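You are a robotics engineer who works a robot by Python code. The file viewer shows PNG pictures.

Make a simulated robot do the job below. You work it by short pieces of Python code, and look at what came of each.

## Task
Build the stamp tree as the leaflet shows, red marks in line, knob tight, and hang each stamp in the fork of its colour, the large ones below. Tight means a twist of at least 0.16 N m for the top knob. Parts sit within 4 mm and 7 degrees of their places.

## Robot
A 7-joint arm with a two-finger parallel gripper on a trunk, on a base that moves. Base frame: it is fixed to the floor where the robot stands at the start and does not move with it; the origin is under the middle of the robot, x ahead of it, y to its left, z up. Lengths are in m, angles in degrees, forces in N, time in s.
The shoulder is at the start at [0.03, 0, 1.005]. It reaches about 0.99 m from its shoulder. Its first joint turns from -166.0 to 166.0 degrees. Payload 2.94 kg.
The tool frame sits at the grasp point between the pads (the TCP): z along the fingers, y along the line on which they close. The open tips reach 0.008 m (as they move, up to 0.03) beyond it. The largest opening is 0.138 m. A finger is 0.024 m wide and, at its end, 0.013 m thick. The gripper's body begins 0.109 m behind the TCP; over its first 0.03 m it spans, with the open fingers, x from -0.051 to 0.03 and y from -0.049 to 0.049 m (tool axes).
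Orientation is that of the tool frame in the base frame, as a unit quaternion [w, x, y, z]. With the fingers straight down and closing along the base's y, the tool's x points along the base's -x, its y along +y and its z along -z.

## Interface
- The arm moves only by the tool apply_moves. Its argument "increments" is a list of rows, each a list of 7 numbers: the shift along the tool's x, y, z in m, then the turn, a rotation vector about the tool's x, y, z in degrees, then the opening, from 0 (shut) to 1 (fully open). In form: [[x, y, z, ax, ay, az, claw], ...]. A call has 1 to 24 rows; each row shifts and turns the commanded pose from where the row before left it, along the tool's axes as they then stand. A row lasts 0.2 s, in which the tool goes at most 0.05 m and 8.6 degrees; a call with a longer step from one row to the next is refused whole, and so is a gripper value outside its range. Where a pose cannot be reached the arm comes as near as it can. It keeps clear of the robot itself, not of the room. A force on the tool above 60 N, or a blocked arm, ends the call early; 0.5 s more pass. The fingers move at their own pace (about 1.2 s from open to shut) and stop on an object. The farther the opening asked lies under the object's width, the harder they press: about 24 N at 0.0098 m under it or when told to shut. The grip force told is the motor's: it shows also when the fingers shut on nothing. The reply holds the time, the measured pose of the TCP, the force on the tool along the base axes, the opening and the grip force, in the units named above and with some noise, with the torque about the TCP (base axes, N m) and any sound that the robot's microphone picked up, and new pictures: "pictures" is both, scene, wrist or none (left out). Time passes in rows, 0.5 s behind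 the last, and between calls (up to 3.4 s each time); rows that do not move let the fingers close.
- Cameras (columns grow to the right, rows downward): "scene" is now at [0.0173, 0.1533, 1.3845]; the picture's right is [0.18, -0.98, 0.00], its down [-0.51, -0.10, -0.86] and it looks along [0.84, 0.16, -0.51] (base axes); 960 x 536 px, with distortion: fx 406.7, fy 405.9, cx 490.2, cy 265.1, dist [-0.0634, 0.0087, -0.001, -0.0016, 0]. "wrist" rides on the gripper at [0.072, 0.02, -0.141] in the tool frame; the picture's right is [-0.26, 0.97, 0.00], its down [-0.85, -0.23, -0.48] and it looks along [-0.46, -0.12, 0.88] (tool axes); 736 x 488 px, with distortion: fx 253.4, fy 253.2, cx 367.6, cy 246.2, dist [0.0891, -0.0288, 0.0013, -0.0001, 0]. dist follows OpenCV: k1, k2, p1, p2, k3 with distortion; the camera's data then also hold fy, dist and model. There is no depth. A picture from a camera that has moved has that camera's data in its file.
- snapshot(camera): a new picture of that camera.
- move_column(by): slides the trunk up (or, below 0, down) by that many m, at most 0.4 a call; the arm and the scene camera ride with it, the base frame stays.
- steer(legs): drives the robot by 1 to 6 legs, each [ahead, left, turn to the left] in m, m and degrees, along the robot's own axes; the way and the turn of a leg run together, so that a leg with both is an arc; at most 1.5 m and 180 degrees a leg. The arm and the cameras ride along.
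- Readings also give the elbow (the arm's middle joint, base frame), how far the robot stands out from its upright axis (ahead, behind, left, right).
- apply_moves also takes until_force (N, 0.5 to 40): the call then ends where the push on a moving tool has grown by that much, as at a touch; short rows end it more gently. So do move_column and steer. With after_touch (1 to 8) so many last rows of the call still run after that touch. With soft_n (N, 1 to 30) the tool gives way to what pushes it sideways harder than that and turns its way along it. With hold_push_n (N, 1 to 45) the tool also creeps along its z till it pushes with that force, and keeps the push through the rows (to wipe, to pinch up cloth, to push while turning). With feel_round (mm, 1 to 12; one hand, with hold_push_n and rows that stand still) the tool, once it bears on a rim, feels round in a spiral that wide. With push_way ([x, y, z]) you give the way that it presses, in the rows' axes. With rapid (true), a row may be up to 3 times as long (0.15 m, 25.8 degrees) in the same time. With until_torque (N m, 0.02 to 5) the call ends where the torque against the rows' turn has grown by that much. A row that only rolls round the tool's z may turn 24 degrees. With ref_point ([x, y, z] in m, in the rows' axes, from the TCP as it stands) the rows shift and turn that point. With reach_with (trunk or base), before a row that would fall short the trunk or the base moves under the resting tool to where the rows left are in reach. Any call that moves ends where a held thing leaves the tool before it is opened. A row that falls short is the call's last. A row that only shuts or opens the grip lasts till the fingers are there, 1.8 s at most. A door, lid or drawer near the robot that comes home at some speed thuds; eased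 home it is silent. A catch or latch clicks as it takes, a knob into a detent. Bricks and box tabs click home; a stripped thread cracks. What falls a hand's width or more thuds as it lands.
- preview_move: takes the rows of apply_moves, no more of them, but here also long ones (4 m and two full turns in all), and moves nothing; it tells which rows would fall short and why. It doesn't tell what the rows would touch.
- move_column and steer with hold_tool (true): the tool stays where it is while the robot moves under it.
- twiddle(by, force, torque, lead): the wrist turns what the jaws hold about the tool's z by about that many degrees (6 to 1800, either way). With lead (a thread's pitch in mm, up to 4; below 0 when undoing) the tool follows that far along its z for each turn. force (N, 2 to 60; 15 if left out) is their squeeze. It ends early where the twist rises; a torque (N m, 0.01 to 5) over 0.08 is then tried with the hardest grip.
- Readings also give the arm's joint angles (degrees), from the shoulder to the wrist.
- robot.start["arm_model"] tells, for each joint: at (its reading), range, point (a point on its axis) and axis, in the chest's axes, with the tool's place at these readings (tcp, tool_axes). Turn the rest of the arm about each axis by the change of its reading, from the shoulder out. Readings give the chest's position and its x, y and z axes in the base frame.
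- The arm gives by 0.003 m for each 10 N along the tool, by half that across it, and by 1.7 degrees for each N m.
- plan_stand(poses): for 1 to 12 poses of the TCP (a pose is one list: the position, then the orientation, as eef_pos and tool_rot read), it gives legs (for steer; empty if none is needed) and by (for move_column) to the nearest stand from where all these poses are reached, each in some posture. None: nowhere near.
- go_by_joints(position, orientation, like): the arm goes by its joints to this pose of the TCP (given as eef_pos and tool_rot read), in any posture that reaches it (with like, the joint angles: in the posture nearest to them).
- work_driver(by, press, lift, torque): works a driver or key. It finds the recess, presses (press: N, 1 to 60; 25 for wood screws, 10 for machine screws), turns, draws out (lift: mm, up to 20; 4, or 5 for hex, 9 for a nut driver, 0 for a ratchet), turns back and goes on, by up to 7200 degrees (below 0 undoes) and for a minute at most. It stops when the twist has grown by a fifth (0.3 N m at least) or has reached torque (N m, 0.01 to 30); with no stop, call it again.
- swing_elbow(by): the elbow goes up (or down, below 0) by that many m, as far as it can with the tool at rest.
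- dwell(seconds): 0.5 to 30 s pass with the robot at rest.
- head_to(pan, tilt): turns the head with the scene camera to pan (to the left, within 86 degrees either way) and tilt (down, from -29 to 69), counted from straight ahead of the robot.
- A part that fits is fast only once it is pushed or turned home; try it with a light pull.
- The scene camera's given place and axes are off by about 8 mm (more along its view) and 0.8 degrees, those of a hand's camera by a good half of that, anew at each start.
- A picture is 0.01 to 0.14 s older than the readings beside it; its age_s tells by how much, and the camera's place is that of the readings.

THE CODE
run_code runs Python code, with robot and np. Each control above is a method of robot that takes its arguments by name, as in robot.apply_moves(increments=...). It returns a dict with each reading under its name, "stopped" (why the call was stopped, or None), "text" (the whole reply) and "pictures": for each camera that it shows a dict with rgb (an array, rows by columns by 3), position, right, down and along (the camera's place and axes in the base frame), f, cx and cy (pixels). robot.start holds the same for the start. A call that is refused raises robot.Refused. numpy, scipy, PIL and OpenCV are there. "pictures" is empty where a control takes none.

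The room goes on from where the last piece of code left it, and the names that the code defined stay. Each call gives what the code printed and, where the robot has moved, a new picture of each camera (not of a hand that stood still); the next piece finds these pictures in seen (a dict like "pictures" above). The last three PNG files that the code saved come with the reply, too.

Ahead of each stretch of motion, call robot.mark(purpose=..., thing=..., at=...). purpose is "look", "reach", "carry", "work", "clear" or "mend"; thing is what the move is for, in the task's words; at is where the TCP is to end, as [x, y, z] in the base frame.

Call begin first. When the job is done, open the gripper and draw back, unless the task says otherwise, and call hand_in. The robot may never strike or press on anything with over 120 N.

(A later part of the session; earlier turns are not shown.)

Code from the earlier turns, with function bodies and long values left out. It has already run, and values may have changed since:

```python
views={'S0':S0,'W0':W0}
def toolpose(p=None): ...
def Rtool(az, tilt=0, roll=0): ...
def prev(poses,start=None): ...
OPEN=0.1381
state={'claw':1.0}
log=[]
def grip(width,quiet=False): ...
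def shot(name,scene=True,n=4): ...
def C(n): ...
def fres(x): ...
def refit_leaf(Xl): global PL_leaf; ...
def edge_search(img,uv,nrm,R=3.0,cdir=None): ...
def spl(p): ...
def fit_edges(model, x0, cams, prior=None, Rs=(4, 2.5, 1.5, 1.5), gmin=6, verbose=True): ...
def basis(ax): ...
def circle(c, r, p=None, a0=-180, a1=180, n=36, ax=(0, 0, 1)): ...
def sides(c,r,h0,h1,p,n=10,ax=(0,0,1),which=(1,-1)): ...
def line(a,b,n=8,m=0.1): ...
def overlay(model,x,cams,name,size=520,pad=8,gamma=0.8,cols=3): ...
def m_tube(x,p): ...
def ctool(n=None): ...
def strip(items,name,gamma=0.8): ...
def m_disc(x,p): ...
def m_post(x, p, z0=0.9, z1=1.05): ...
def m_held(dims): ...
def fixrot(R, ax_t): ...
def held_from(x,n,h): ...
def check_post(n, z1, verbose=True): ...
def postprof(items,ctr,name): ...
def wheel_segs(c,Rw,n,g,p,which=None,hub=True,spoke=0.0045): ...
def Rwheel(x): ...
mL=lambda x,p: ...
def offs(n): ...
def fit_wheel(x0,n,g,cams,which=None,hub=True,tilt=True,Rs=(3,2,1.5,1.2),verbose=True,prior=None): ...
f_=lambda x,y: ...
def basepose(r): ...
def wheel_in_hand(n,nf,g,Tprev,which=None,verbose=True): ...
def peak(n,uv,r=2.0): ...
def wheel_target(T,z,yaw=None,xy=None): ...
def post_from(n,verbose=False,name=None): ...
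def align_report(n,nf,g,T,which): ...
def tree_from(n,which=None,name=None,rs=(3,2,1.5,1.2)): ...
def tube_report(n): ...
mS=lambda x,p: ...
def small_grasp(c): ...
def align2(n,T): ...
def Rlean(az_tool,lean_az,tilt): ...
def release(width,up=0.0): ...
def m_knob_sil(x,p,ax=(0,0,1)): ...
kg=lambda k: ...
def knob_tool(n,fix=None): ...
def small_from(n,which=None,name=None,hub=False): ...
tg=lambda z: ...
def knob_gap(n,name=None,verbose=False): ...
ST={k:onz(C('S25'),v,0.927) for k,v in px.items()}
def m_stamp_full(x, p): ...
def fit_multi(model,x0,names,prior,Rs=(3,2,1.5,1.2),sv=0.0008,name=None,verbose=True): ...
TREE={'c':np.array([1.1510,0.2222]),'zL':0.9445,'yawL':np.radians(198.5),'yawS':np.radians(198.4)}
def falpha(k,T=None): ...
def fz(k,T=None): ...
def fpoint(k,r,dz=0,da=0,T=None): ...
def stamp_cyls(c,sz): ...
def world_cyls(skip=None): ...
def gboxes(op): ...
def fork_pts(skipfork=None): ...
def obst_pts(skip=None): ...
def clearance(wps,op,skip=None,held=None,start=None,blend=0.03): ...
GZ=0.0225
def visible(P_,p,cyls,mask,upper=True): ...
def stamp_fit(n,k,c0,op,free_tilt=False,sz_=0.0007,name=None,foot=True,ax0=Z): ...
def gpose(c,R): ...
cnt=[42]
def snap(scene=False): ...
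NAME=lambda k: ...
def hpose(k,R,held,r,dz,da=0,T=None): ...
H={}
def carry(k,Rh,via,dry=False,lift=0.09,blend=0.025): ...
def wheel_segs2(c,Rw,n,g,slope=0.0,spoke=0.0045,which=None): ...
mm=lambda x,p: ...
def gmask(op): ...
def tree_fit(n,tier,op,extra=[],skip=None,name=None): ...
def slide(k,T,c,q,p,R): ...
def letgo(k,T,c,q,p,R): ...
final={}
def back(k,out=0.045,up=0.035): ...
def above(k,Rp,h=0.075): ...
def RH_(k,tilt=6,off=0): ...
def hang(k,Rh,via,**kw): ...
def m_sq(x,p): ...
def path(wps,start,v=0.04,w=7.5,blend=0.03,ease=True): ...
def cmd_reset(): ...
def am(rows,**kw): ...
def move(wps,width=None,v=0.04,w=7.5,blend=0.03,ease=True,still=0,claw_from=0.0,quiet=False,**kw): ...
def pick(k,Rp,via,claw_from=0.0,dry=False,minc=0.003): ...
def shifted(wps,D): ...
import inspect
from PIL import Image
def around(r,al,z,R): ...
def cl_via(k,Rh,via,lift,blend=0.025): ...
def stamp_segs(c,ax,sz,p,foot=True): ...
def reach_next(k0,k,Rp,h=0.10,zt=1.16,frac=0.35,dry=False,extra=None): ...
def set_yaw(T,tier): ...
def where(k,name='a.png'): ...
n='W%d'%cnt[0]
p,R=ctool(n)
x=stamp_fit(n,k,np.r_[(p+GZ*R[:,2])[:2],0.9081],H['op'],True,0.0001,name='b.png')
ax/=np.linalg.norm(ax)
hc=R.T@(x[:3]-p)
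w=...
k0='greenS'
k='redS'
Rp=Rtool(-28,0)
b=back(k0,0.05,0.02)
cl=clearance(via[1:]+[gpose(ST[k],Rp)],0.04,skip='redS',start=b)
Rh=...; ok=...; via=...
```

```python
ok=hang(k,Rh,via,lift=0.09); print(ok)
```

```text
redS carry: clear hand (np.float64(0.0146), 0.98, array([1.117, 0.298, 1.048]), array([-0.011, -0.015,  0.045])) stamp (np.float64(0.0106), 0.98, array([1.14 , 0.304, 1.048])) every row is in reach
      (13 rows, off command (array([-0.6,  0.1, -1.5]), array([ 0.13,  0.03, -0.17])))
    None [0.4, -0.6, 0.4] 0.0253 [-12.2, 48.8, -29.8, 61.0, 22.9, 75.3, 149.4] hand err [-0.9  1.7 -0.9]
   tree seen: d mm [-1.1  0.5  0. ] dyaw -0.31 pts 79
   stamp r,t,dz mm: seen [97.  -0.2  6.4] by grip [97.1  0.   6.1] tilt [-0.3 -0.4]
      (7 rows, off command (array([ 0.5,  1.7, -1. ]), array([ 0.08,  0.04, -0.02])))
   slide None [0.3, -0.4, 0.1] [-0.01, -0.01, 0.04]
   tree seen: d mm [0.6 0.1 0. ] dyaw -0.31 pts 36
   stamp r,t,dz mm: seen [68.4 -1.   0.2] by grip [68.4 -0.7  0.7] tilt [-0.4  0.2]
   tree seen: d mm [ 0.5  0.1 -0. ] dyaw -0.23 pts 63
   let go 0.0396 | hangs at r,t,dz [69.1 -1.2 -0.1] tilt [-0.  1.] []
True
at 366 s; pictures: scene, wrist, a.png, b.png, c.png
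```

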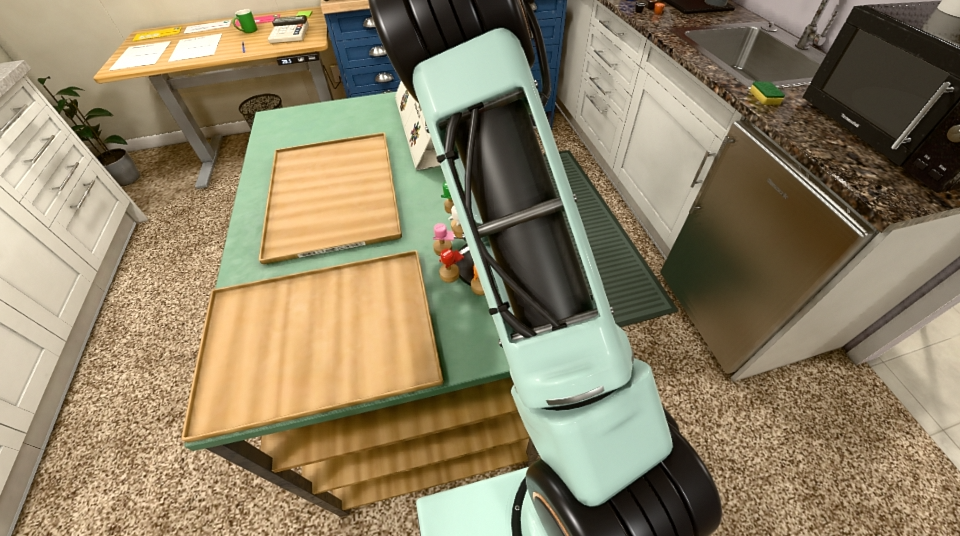

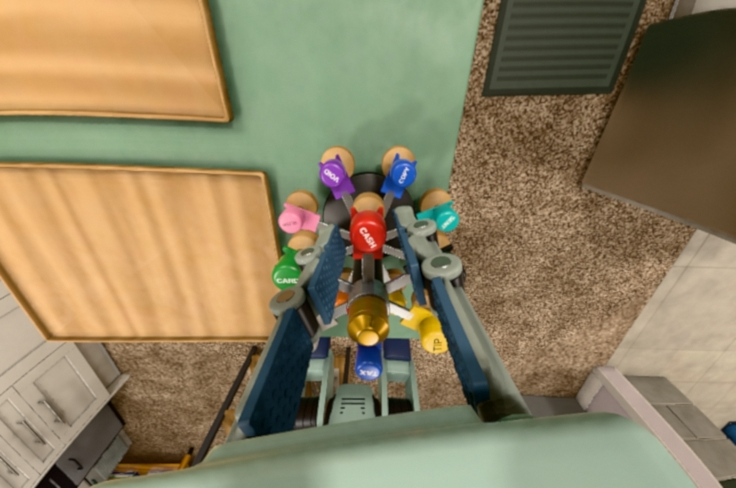

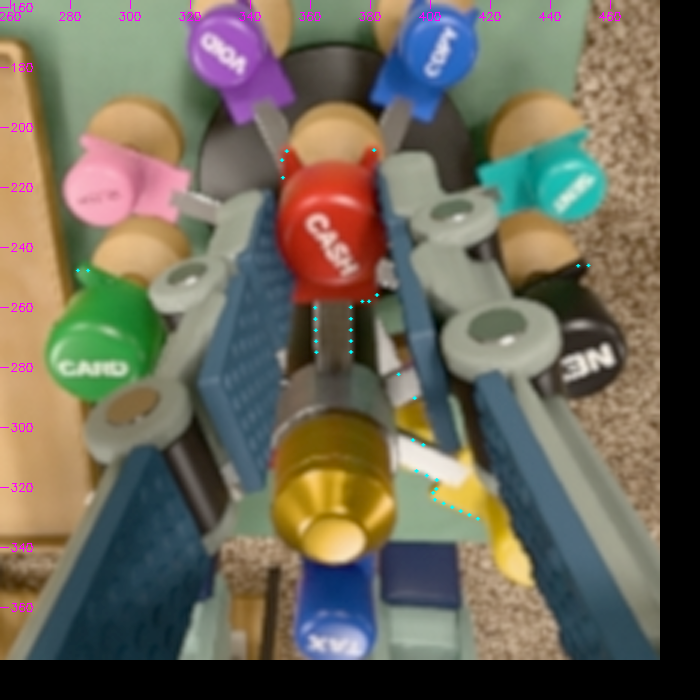

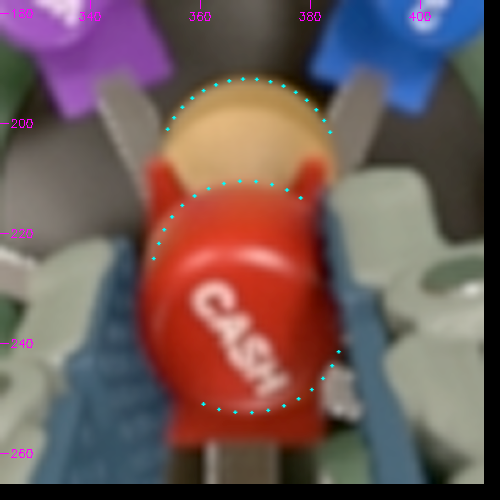

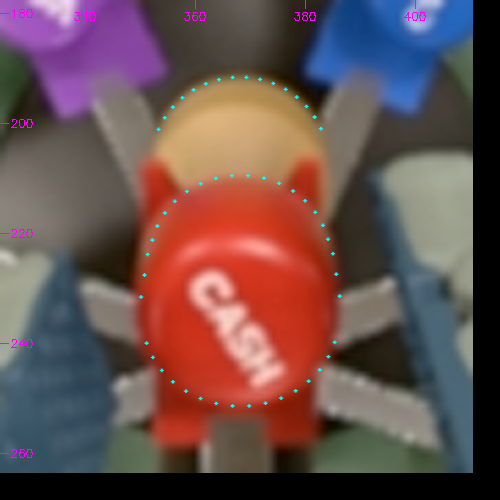

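```python
for i,(r,p_,R_) in enumerate(log):
    if np.linalg.norm(p_[:2]-TREE['c'])<0.01 and p_[2]>1.05: print(i,p_.round(4),r.get('opening'),r.get('stopped'),r.get('time'))
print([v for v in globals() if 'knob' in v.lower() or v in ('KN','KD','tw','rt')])
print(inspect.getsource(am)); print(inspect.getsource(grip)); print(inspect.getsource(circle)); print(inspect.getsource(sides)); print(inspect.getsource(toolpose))
```

```text
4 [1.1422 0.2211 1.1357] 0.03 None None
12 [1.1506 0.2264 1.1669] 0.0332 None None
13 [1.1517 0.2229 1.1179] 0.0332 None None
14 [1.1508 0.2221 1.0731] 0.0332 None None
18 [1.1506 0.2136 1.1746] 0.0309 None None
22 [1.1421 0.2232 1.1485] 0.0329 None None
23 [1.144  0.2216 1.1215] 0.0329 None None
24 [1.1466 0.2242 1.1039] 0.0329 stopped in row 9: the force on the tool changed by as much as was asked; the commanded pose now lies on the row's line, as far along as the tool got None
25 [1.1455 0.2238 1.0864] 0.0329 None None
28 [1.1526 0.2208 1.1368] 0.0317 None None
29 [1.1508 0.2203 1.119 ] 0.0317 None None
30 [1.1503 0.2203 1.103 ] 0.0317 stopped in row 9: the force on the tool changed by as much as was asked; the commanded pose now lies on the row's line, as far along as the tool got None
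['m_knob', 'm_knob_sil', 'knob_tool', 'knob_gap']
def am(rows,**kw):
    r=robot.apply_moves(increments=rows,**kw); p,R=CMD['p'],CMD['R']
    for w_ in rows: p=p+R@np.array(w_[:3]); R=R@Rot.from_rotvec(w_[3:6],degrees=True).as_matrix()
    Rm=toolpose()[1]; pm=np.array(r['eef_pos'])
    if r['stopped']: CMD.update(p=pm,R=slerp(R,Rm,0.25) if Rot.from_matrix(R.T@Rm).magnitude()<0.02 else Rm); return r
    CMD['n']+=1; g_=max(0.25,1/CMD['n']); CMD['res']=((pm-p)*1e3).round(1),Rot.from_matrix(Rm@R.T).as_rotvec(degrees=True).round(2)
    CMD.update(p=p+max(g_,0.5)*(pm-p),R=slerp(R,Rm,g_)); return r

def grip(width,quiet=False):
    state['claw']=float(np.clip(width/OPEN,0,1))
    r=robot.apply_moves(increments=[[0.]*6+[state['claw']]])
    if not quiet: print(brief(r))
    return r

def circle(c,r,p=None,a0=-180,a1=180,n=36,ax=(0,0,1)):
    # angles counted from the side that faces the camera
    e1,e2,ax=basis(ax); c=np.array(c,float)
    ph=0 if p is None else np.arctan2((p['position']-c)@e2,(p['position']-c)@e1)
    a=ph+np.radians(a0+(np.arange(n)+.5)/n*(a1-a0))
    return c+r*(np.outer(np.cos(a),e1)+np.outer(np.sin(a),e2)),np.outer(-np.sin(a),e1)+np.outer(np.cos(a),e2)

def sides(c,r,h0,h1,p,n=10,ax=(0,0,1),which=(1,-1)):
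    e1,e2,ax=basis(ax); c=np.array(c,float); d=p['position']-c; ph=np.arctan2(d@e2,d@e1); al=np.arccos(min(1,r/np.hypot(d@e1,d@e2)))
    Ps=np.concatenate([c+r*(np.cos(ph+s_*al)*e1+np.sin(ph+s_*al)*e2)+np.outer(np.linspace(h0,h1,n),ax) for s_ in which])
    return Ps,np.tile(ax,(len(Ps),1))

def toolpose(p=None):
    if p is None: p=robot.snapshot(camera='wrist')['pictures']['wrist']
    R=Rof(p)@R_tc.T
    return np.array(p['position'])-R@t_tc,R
at 366 s; pictures: none, as the robot has not moved
```

```python
p,R=toolpose(); Rk=Rtool(-25,0)
kc=TREE['c']+[0.0005,0.0002]
wps=[(p+[0,0,0.045],R),(np.r_[kc,1.14],Rk),(np.r_[kc,1.128],Rk)]
cl=clearance(wps,0.046,blend=0.02); pv=prev(wps+[(np.r_[kc,1.10],Rk)]); print(cl[0],pv)
print(clearance([(np.r_[kc,1.10],Rk)],0.046,start=wps[-1])[0])
if cl[0][0]>0.004 and 'every row is in reach' in pv:
    robot.mark(purpose='reach',thing='top knob',at=[float(kc[0]),float(kc[1]),1.10])
    r=move(wps,width=0.046,blend=0.02,v=0.03)
    n=snap(); p,R=ctool(n)
    def mk(x,p_):
        c=np.array(x[:3]); return [circle(c+[0,0,0.0195],0.0158,p_,110,250,20),circle(c+[0,0,0.0204],0.0155,p_,-60,60,14),circle(c+[0,0,0.0272],0.0074,p_,n=24),circle(c,0.0158,p_,-60,60,16)]
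    xk=fit_edges(mk,[kc[0],kc[1],1.0665],[C(n)],prior=[.003,.003,.0006],Rs=(4,2.5,1.5,1.2)); overlay(mk,xk,[C(n)],'a.png',size=600)
    print('knob',xk,'tool',p,r["joints allow a turn about the tool's z of"])
```

```text
(np.float64(0.0082), 0.94, array([1.147, 0.207, 1.094]), array([-0.003, -0.016,  0.034])) every row is in reach
(np.float64(0.0061), 0.75, array([1.144, 0.206, 1.066]), array([-0.   , -0.018,  0.034]))
11 rows; stopped=None pos=[1.1536, 0.2234, 1.1298] F=[0.3, 0.1, -0.2] T=[0.02, 0.0, -0.01] open=0.0456 grip=0.1 joints=[-14.4, 29.4, -25.8, 86.2, 13.6, 67.4, 115.1] | joints allow a turn about the tool's z of: [90.0, -340.0]
      (11 rows, off command (array([2.1, 1. , 1.8]), array([0.01, 0.06, 0.02])))
fit [1.1515 0.2223 1.0658] 
  sd [0.0001 0.0001 0.0004] 
  med ['0.17/65']
knob [1.1515 0.2223 1.0658] tool [1.1532 0.2238 1.1295] [90.0, -340.0]
at 368 s; pictures: scene, wrist, a.png
```

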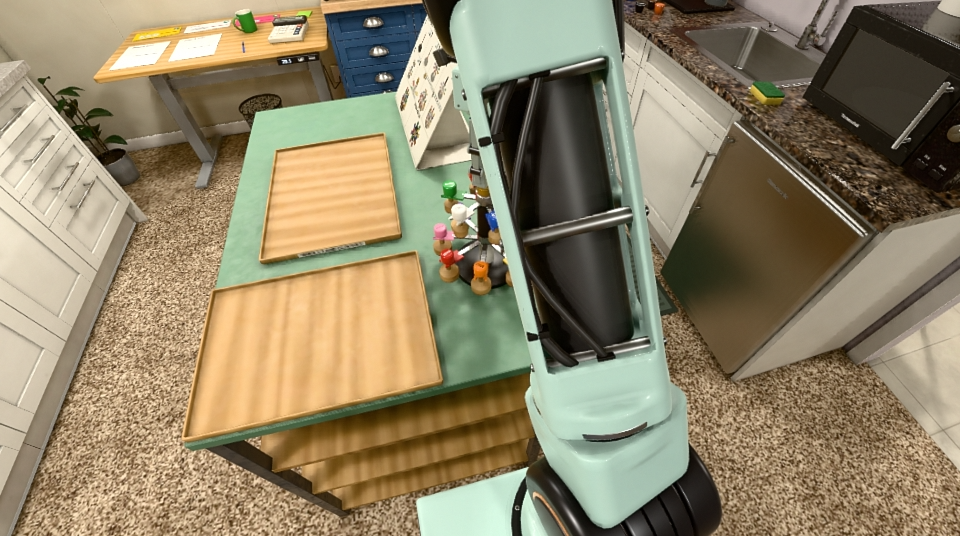

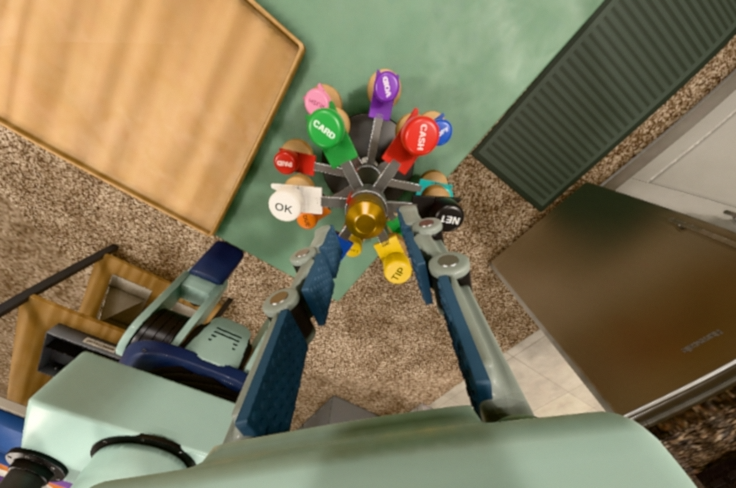

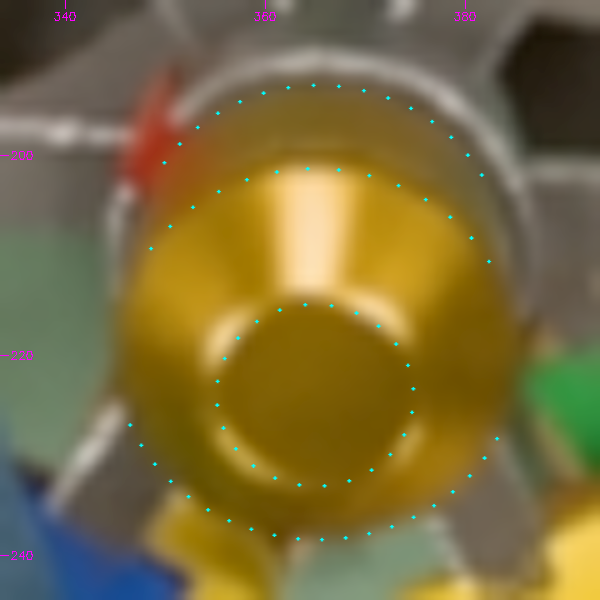

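```python
p,R=toolpose(); tgt=np.r_[xk[:2],1.1000]-R@np.array([0,-0.0004,0])
r=move([(tgt+[0,0,0.015],Rk),(tgt,Rk)],v=0.012,blend=0.004,still=1)
n=snap(); p,R=ctool(n)
x2=fit_edges(mk,xk,[C(n)],prior=[.003,.003,.0004],Rs=(3,2,1.5,1.2)); overlay(mk,x2,[C(n)],'a.png',size=600)
print('knob in tool mm',(R.T@(x2-p)*1e3).round(1))
```

```text
5 rows; stopped=None pos=[1.1517, 0.22, 1.0988] F=[-0.1, 0.3, -0.2] T=[-0.04, 0.0, -0.03] open=0.0456 grip=0.0 joints=[-14.4, 30.9, -25.2, 89.1, 14.4, 63.2, 114.6] | joints allow a turn about the tool's z of: [90.0, -340.0]
      (5 rows, off command (array([ 0.6, -1.7, -0.6]), array([0.08, 0.19, 0.07])))
fit [1.1504 0.2226 1.0656] 
  sd [0.0001 0.0001 0.0003] 
  med ['0.20/70']
knob in tool mm [ 0.5  0.2 33.1]
at 370 s; pictures: scene, wrist, a.png
```

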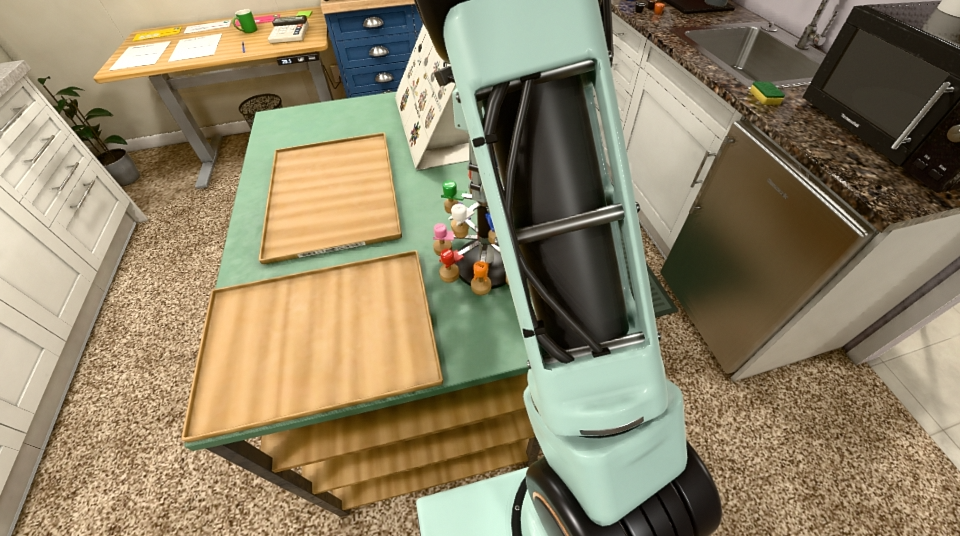

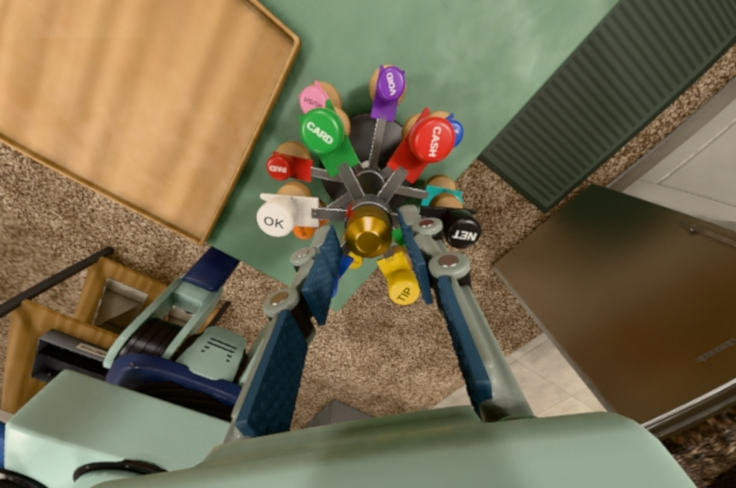

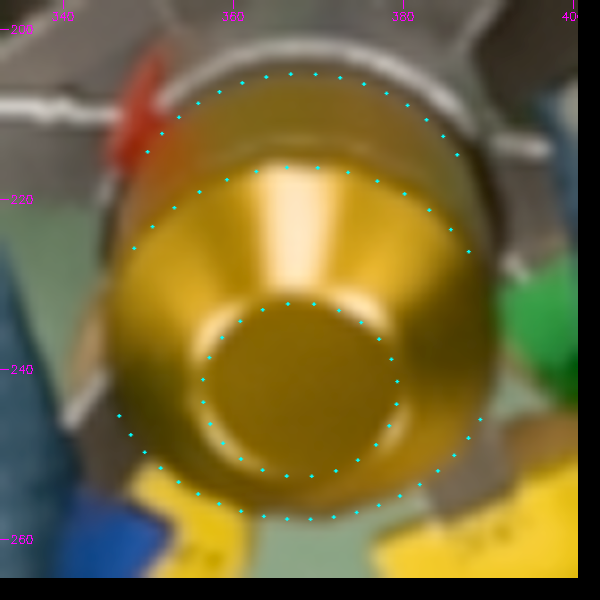

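```python
robot.mark(purpose='work',thing='top knob',at=[float(v) for v in tgt])
r=robot.twiddle(by=60,force=15,torque=0.24,lead=1.5)
print(r['text'])
n=snap(); 
for tier in 'SL':
    T=tree_fit(n,tier,r['opening'],[],None,'a.png' if tier=='S' else 'b.png'); print(tier,np.degrees(T['yaw'+tier]))
```

```text
t: 379.6
eef_pos: [1.1521, 0.2203, 1.0988]
tool_rot: [-0.002, 0.246, 0.969, 0.001]
ft_force: [-0.4, -0.4, -0.4]
mean force: [-0.02, -0.14, 0.34]
ft_torque: [-0.01, -0.01, -0.01]
opening: 0.0473
grasp_force: 0.1
joint angles: [-14.8, 31.1, -26.0, 89.1, 14.9, 63.2, 117.6]
elbow: [1.1577, -0.1064, 1.4973]
trunk travel left (down, up): [-0.426, 0.027]
robot x, y, heading: [1.2597, -0.3282, 103.9]
stands out: [0.644, 0.283, 0.283, 0.283]
chest position: [1.2533, -0.3297, 1.2063]
chest axes: [[-0.2396, 0.9709, 0.0], [-0.9709, -0.2396, 0.0], [0.0, 0.0, 1.0]]
head pan, tilt: [-15.0, 50.0]
fingers rolled: 1.0
strokes: 2
stopped: the twist at the wrist rose to the torque asked for
   tree seen: d mm [0.5 1.1 0.1] dyaw -0.27 pts 101
S 195.67384774561117
   tree seen: d mm [ 0.2  0.9 -0.2] dyaw 0.31 pts 79
L 196.0082020182298
at 380 s; pictures: scene, wrist, a.png, b.png
```

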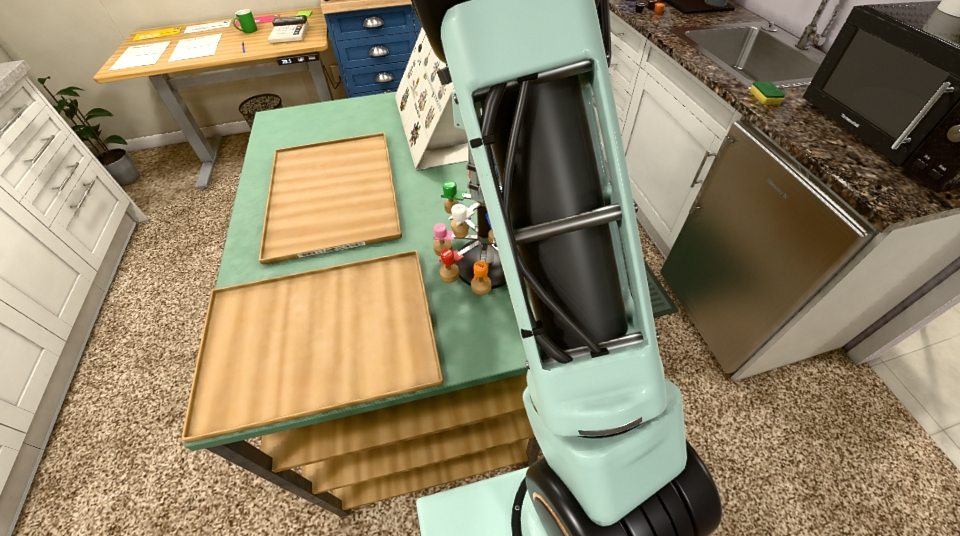

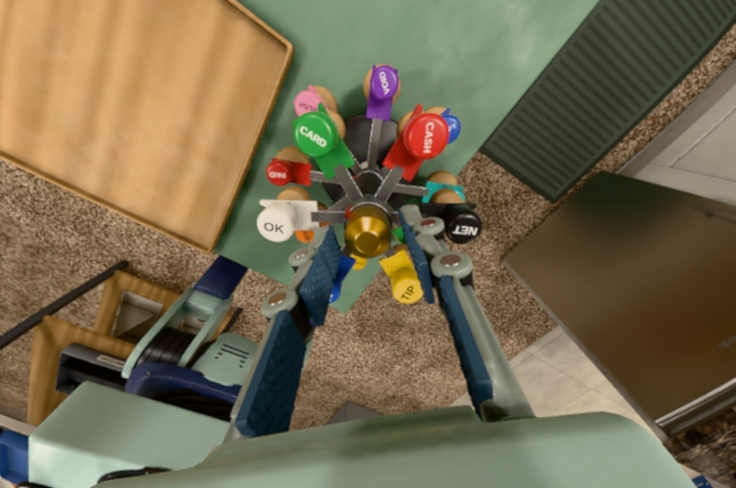

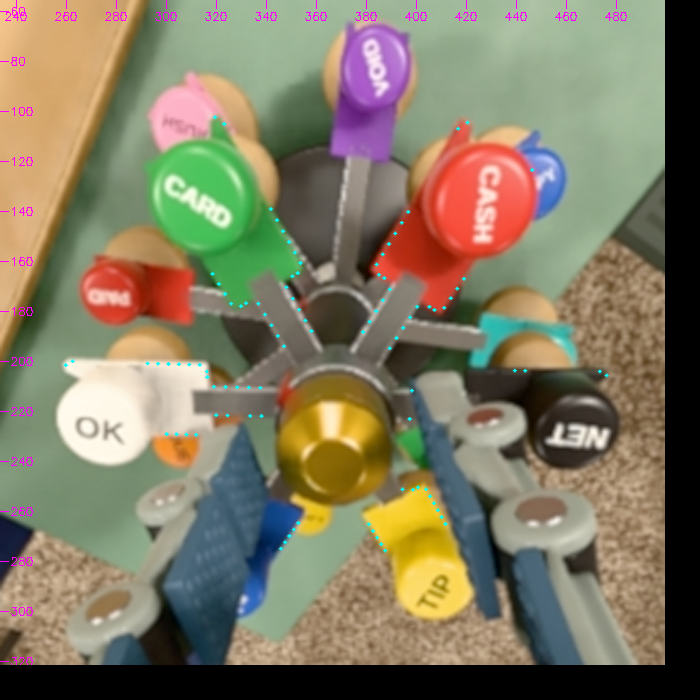

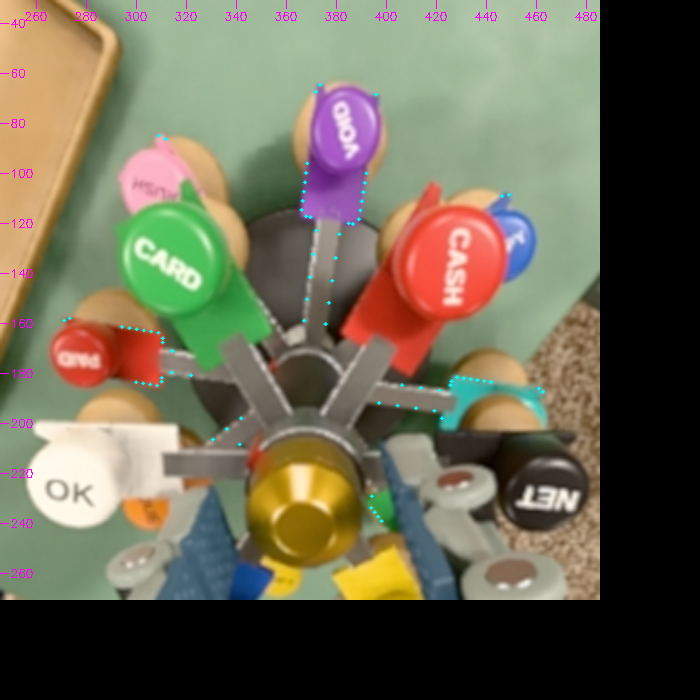

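```python
cmd_reset(); state['claw']=r['opening']/OPEN
p,R=toolpose()
end=np.array([1.30,0.13,1.22])
wps=[(p+[0,0,0.085],R),(end,R)]
cl=clearance(wps,0.047,blend=0.03); pv=prev(wps); print(cl[0],pv)
if cl[0][0]>0.004 and 'every row is in reach' in pv:
    robot.mark(purpose='clear',thing='stamp tree',at=[float(v) for v in end])
    r=move(wps,width=0.07,claw_from=0.45,v=0.035,blend=0.03)
    shot('fin',scene=True,n=6)
    im=np.clip(views['Sfin']['rgb'],0,255).astype(np.uint8)
    Image.fromarray(im[150:310,410:570]).resize((960,960),Image.BICUBIC).save('a.png')
```

```text
(np.float64(0.0068), 0.0, array([1.141, 0.21 , 1.094]), array([ 0.004, -0.017,  0.013])) every row is in reach
12 rows; stopped=None pos=[1.2993, 0.128, 1.2182] F=[-0.1, 0.6, -0.2] T=[0.03, -0.01, 0.02] open=0.0705 grip=0.0 joints=[-8.2, 9.9, -33.3, 98.1, 5.9, 73.9, 105.9] | joints allow a turn about the tool's z of: [70.0, -280.0]
      (12 rows, off command (array([-0.7, -2. , -1.8]), array([-0.21, -0.03, -0.08])))
at 382 s; pictures: scene, wrist, a.png
```

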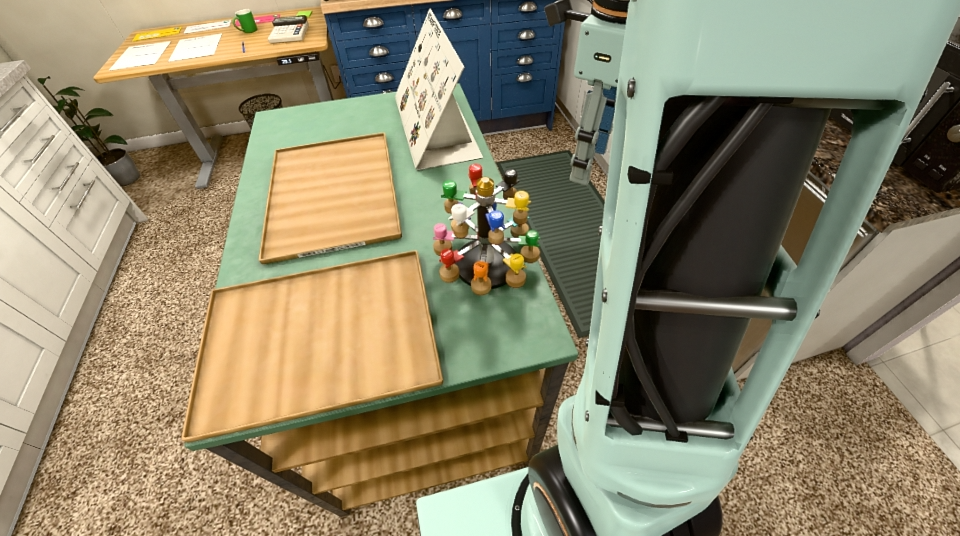

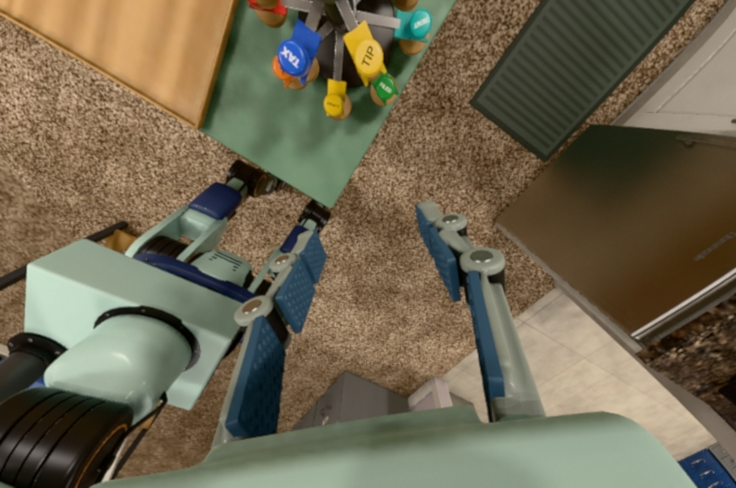

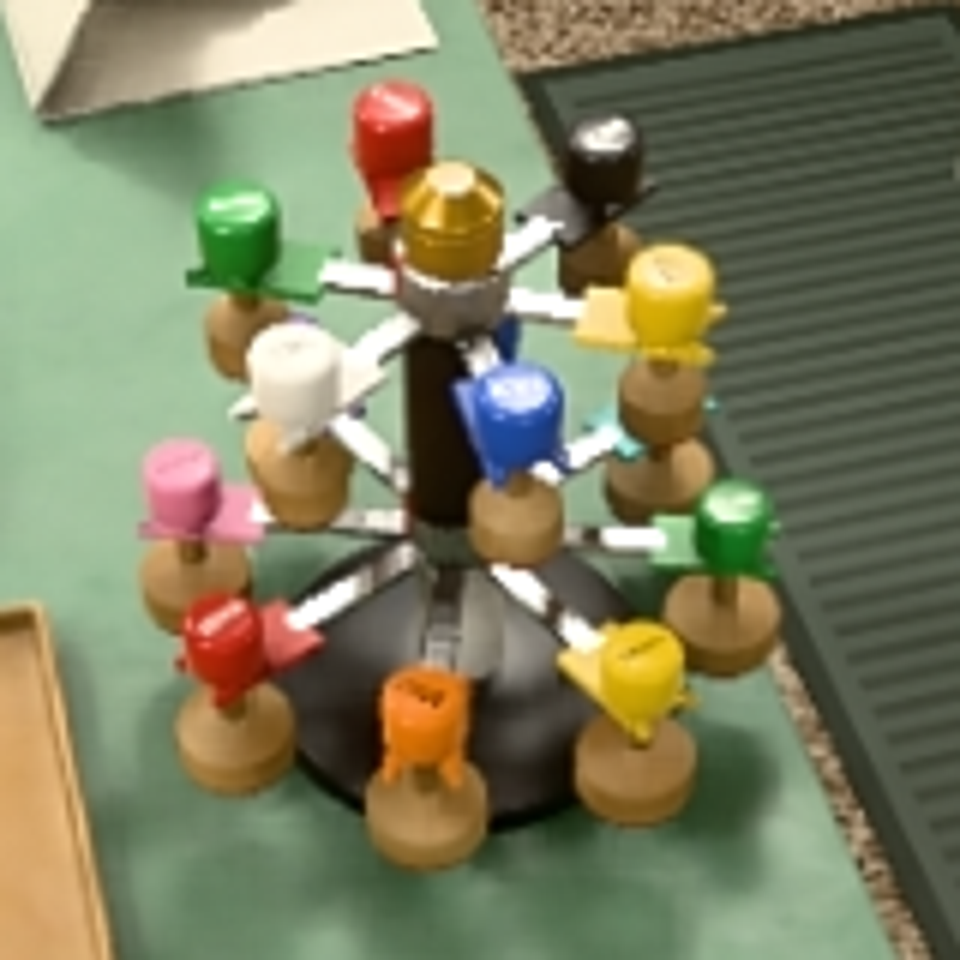

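```python
n1='W%d'%cnt[0]; n0='W%d'%(cnt[0]-1)
for n in (n0,n1):
    TS=tree_fit(n,'S',0.047); TL=tree_fit(n,'L',0.047); out=[]
    for k in ['redS','greenS','whiteS','blackS','yellowS','purpleL','redL']:
        T=TS if k[-1]=='S' else TL
        x=stamp_fit(n,k,fpoint(k,final[k][0],T=T),0.047,False,0.0002,None,foot=False)
        a=falpha(k,T); d=x[:3]-fpoint(k,0,T=T); out.append('%s r%.1f t%.1f'%(k,1e3*(d[0]*np.cos(a)+d[1]*np.sin(a)),1e3*(-d[0]*np.sin(a)+d[1]*np.cos(a))))
    print(n,out)
print({k:(v*1e3).round(1).tolist() for k,v in final.items()})
```

```text
tree seen: d mm [-0.8  1.2 -0.3] dyaw -0.36 pts 100
   tree seen: d mm [-1.1  1.1 -0.4] dyaw 0.26 pts 77
W120 ['redS r68.7 t-0.5', 'greenS r68.5 t-0.1', 'whiteS r67.3 t1.1', 'blackS r69.0 t-0.1', 'yellowS r67.2 t0.5', 'purpleL r95.0 t-0.6', 'redL r95.3 t-0.0']
   tree seen: d mm [0.5 1.1 0.1] dyaw -0.27 pts 101
   tree seen: d mm [ 0.2  0.9 -0.2] dyaw 0.31 pts 79
W121 ['redS r69.5 t-0.7', 'greenS r68.8 t-0.2', 'whiteS r67.4 t1.2', 'blackS r68.8 t0.8', 'yellowS r67.3 t0.6', 'purpleL r95.1 t-0.4', 'redL r95.8 t0.0']
{'purpleL': [94.6, -0.4, 0.1], 'pinkL': [93.3, -0.4, 0.2], 'redL': [95.7, -0.4, 0.1], 'orangeL': [91.5, -0.9, 0.2], 'yellowL': [94.1, -0.6, 0.4], 'greenL': [91.8, -0.4, 0.1], 'tealL': [93.7, -0.1, 0.1], 'blueL': [94.0, -0.7, -0.0], 'blackS': [69.6, 0.4, 0.0], 'yellowS': [67.2, 1.0, 0.3], 'blueS': [68.3, 0.0, 0.0], 'whiteS': [66.9, 1.6, 0.1], 'greenS': [68.4, 0.2, 0.2], 'redS': [69.1, -1.2, -0.1]}
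at 382 s; pictures: none, as the robot has not moved
```

Request:
hand_in()

```text
Handed in.
```

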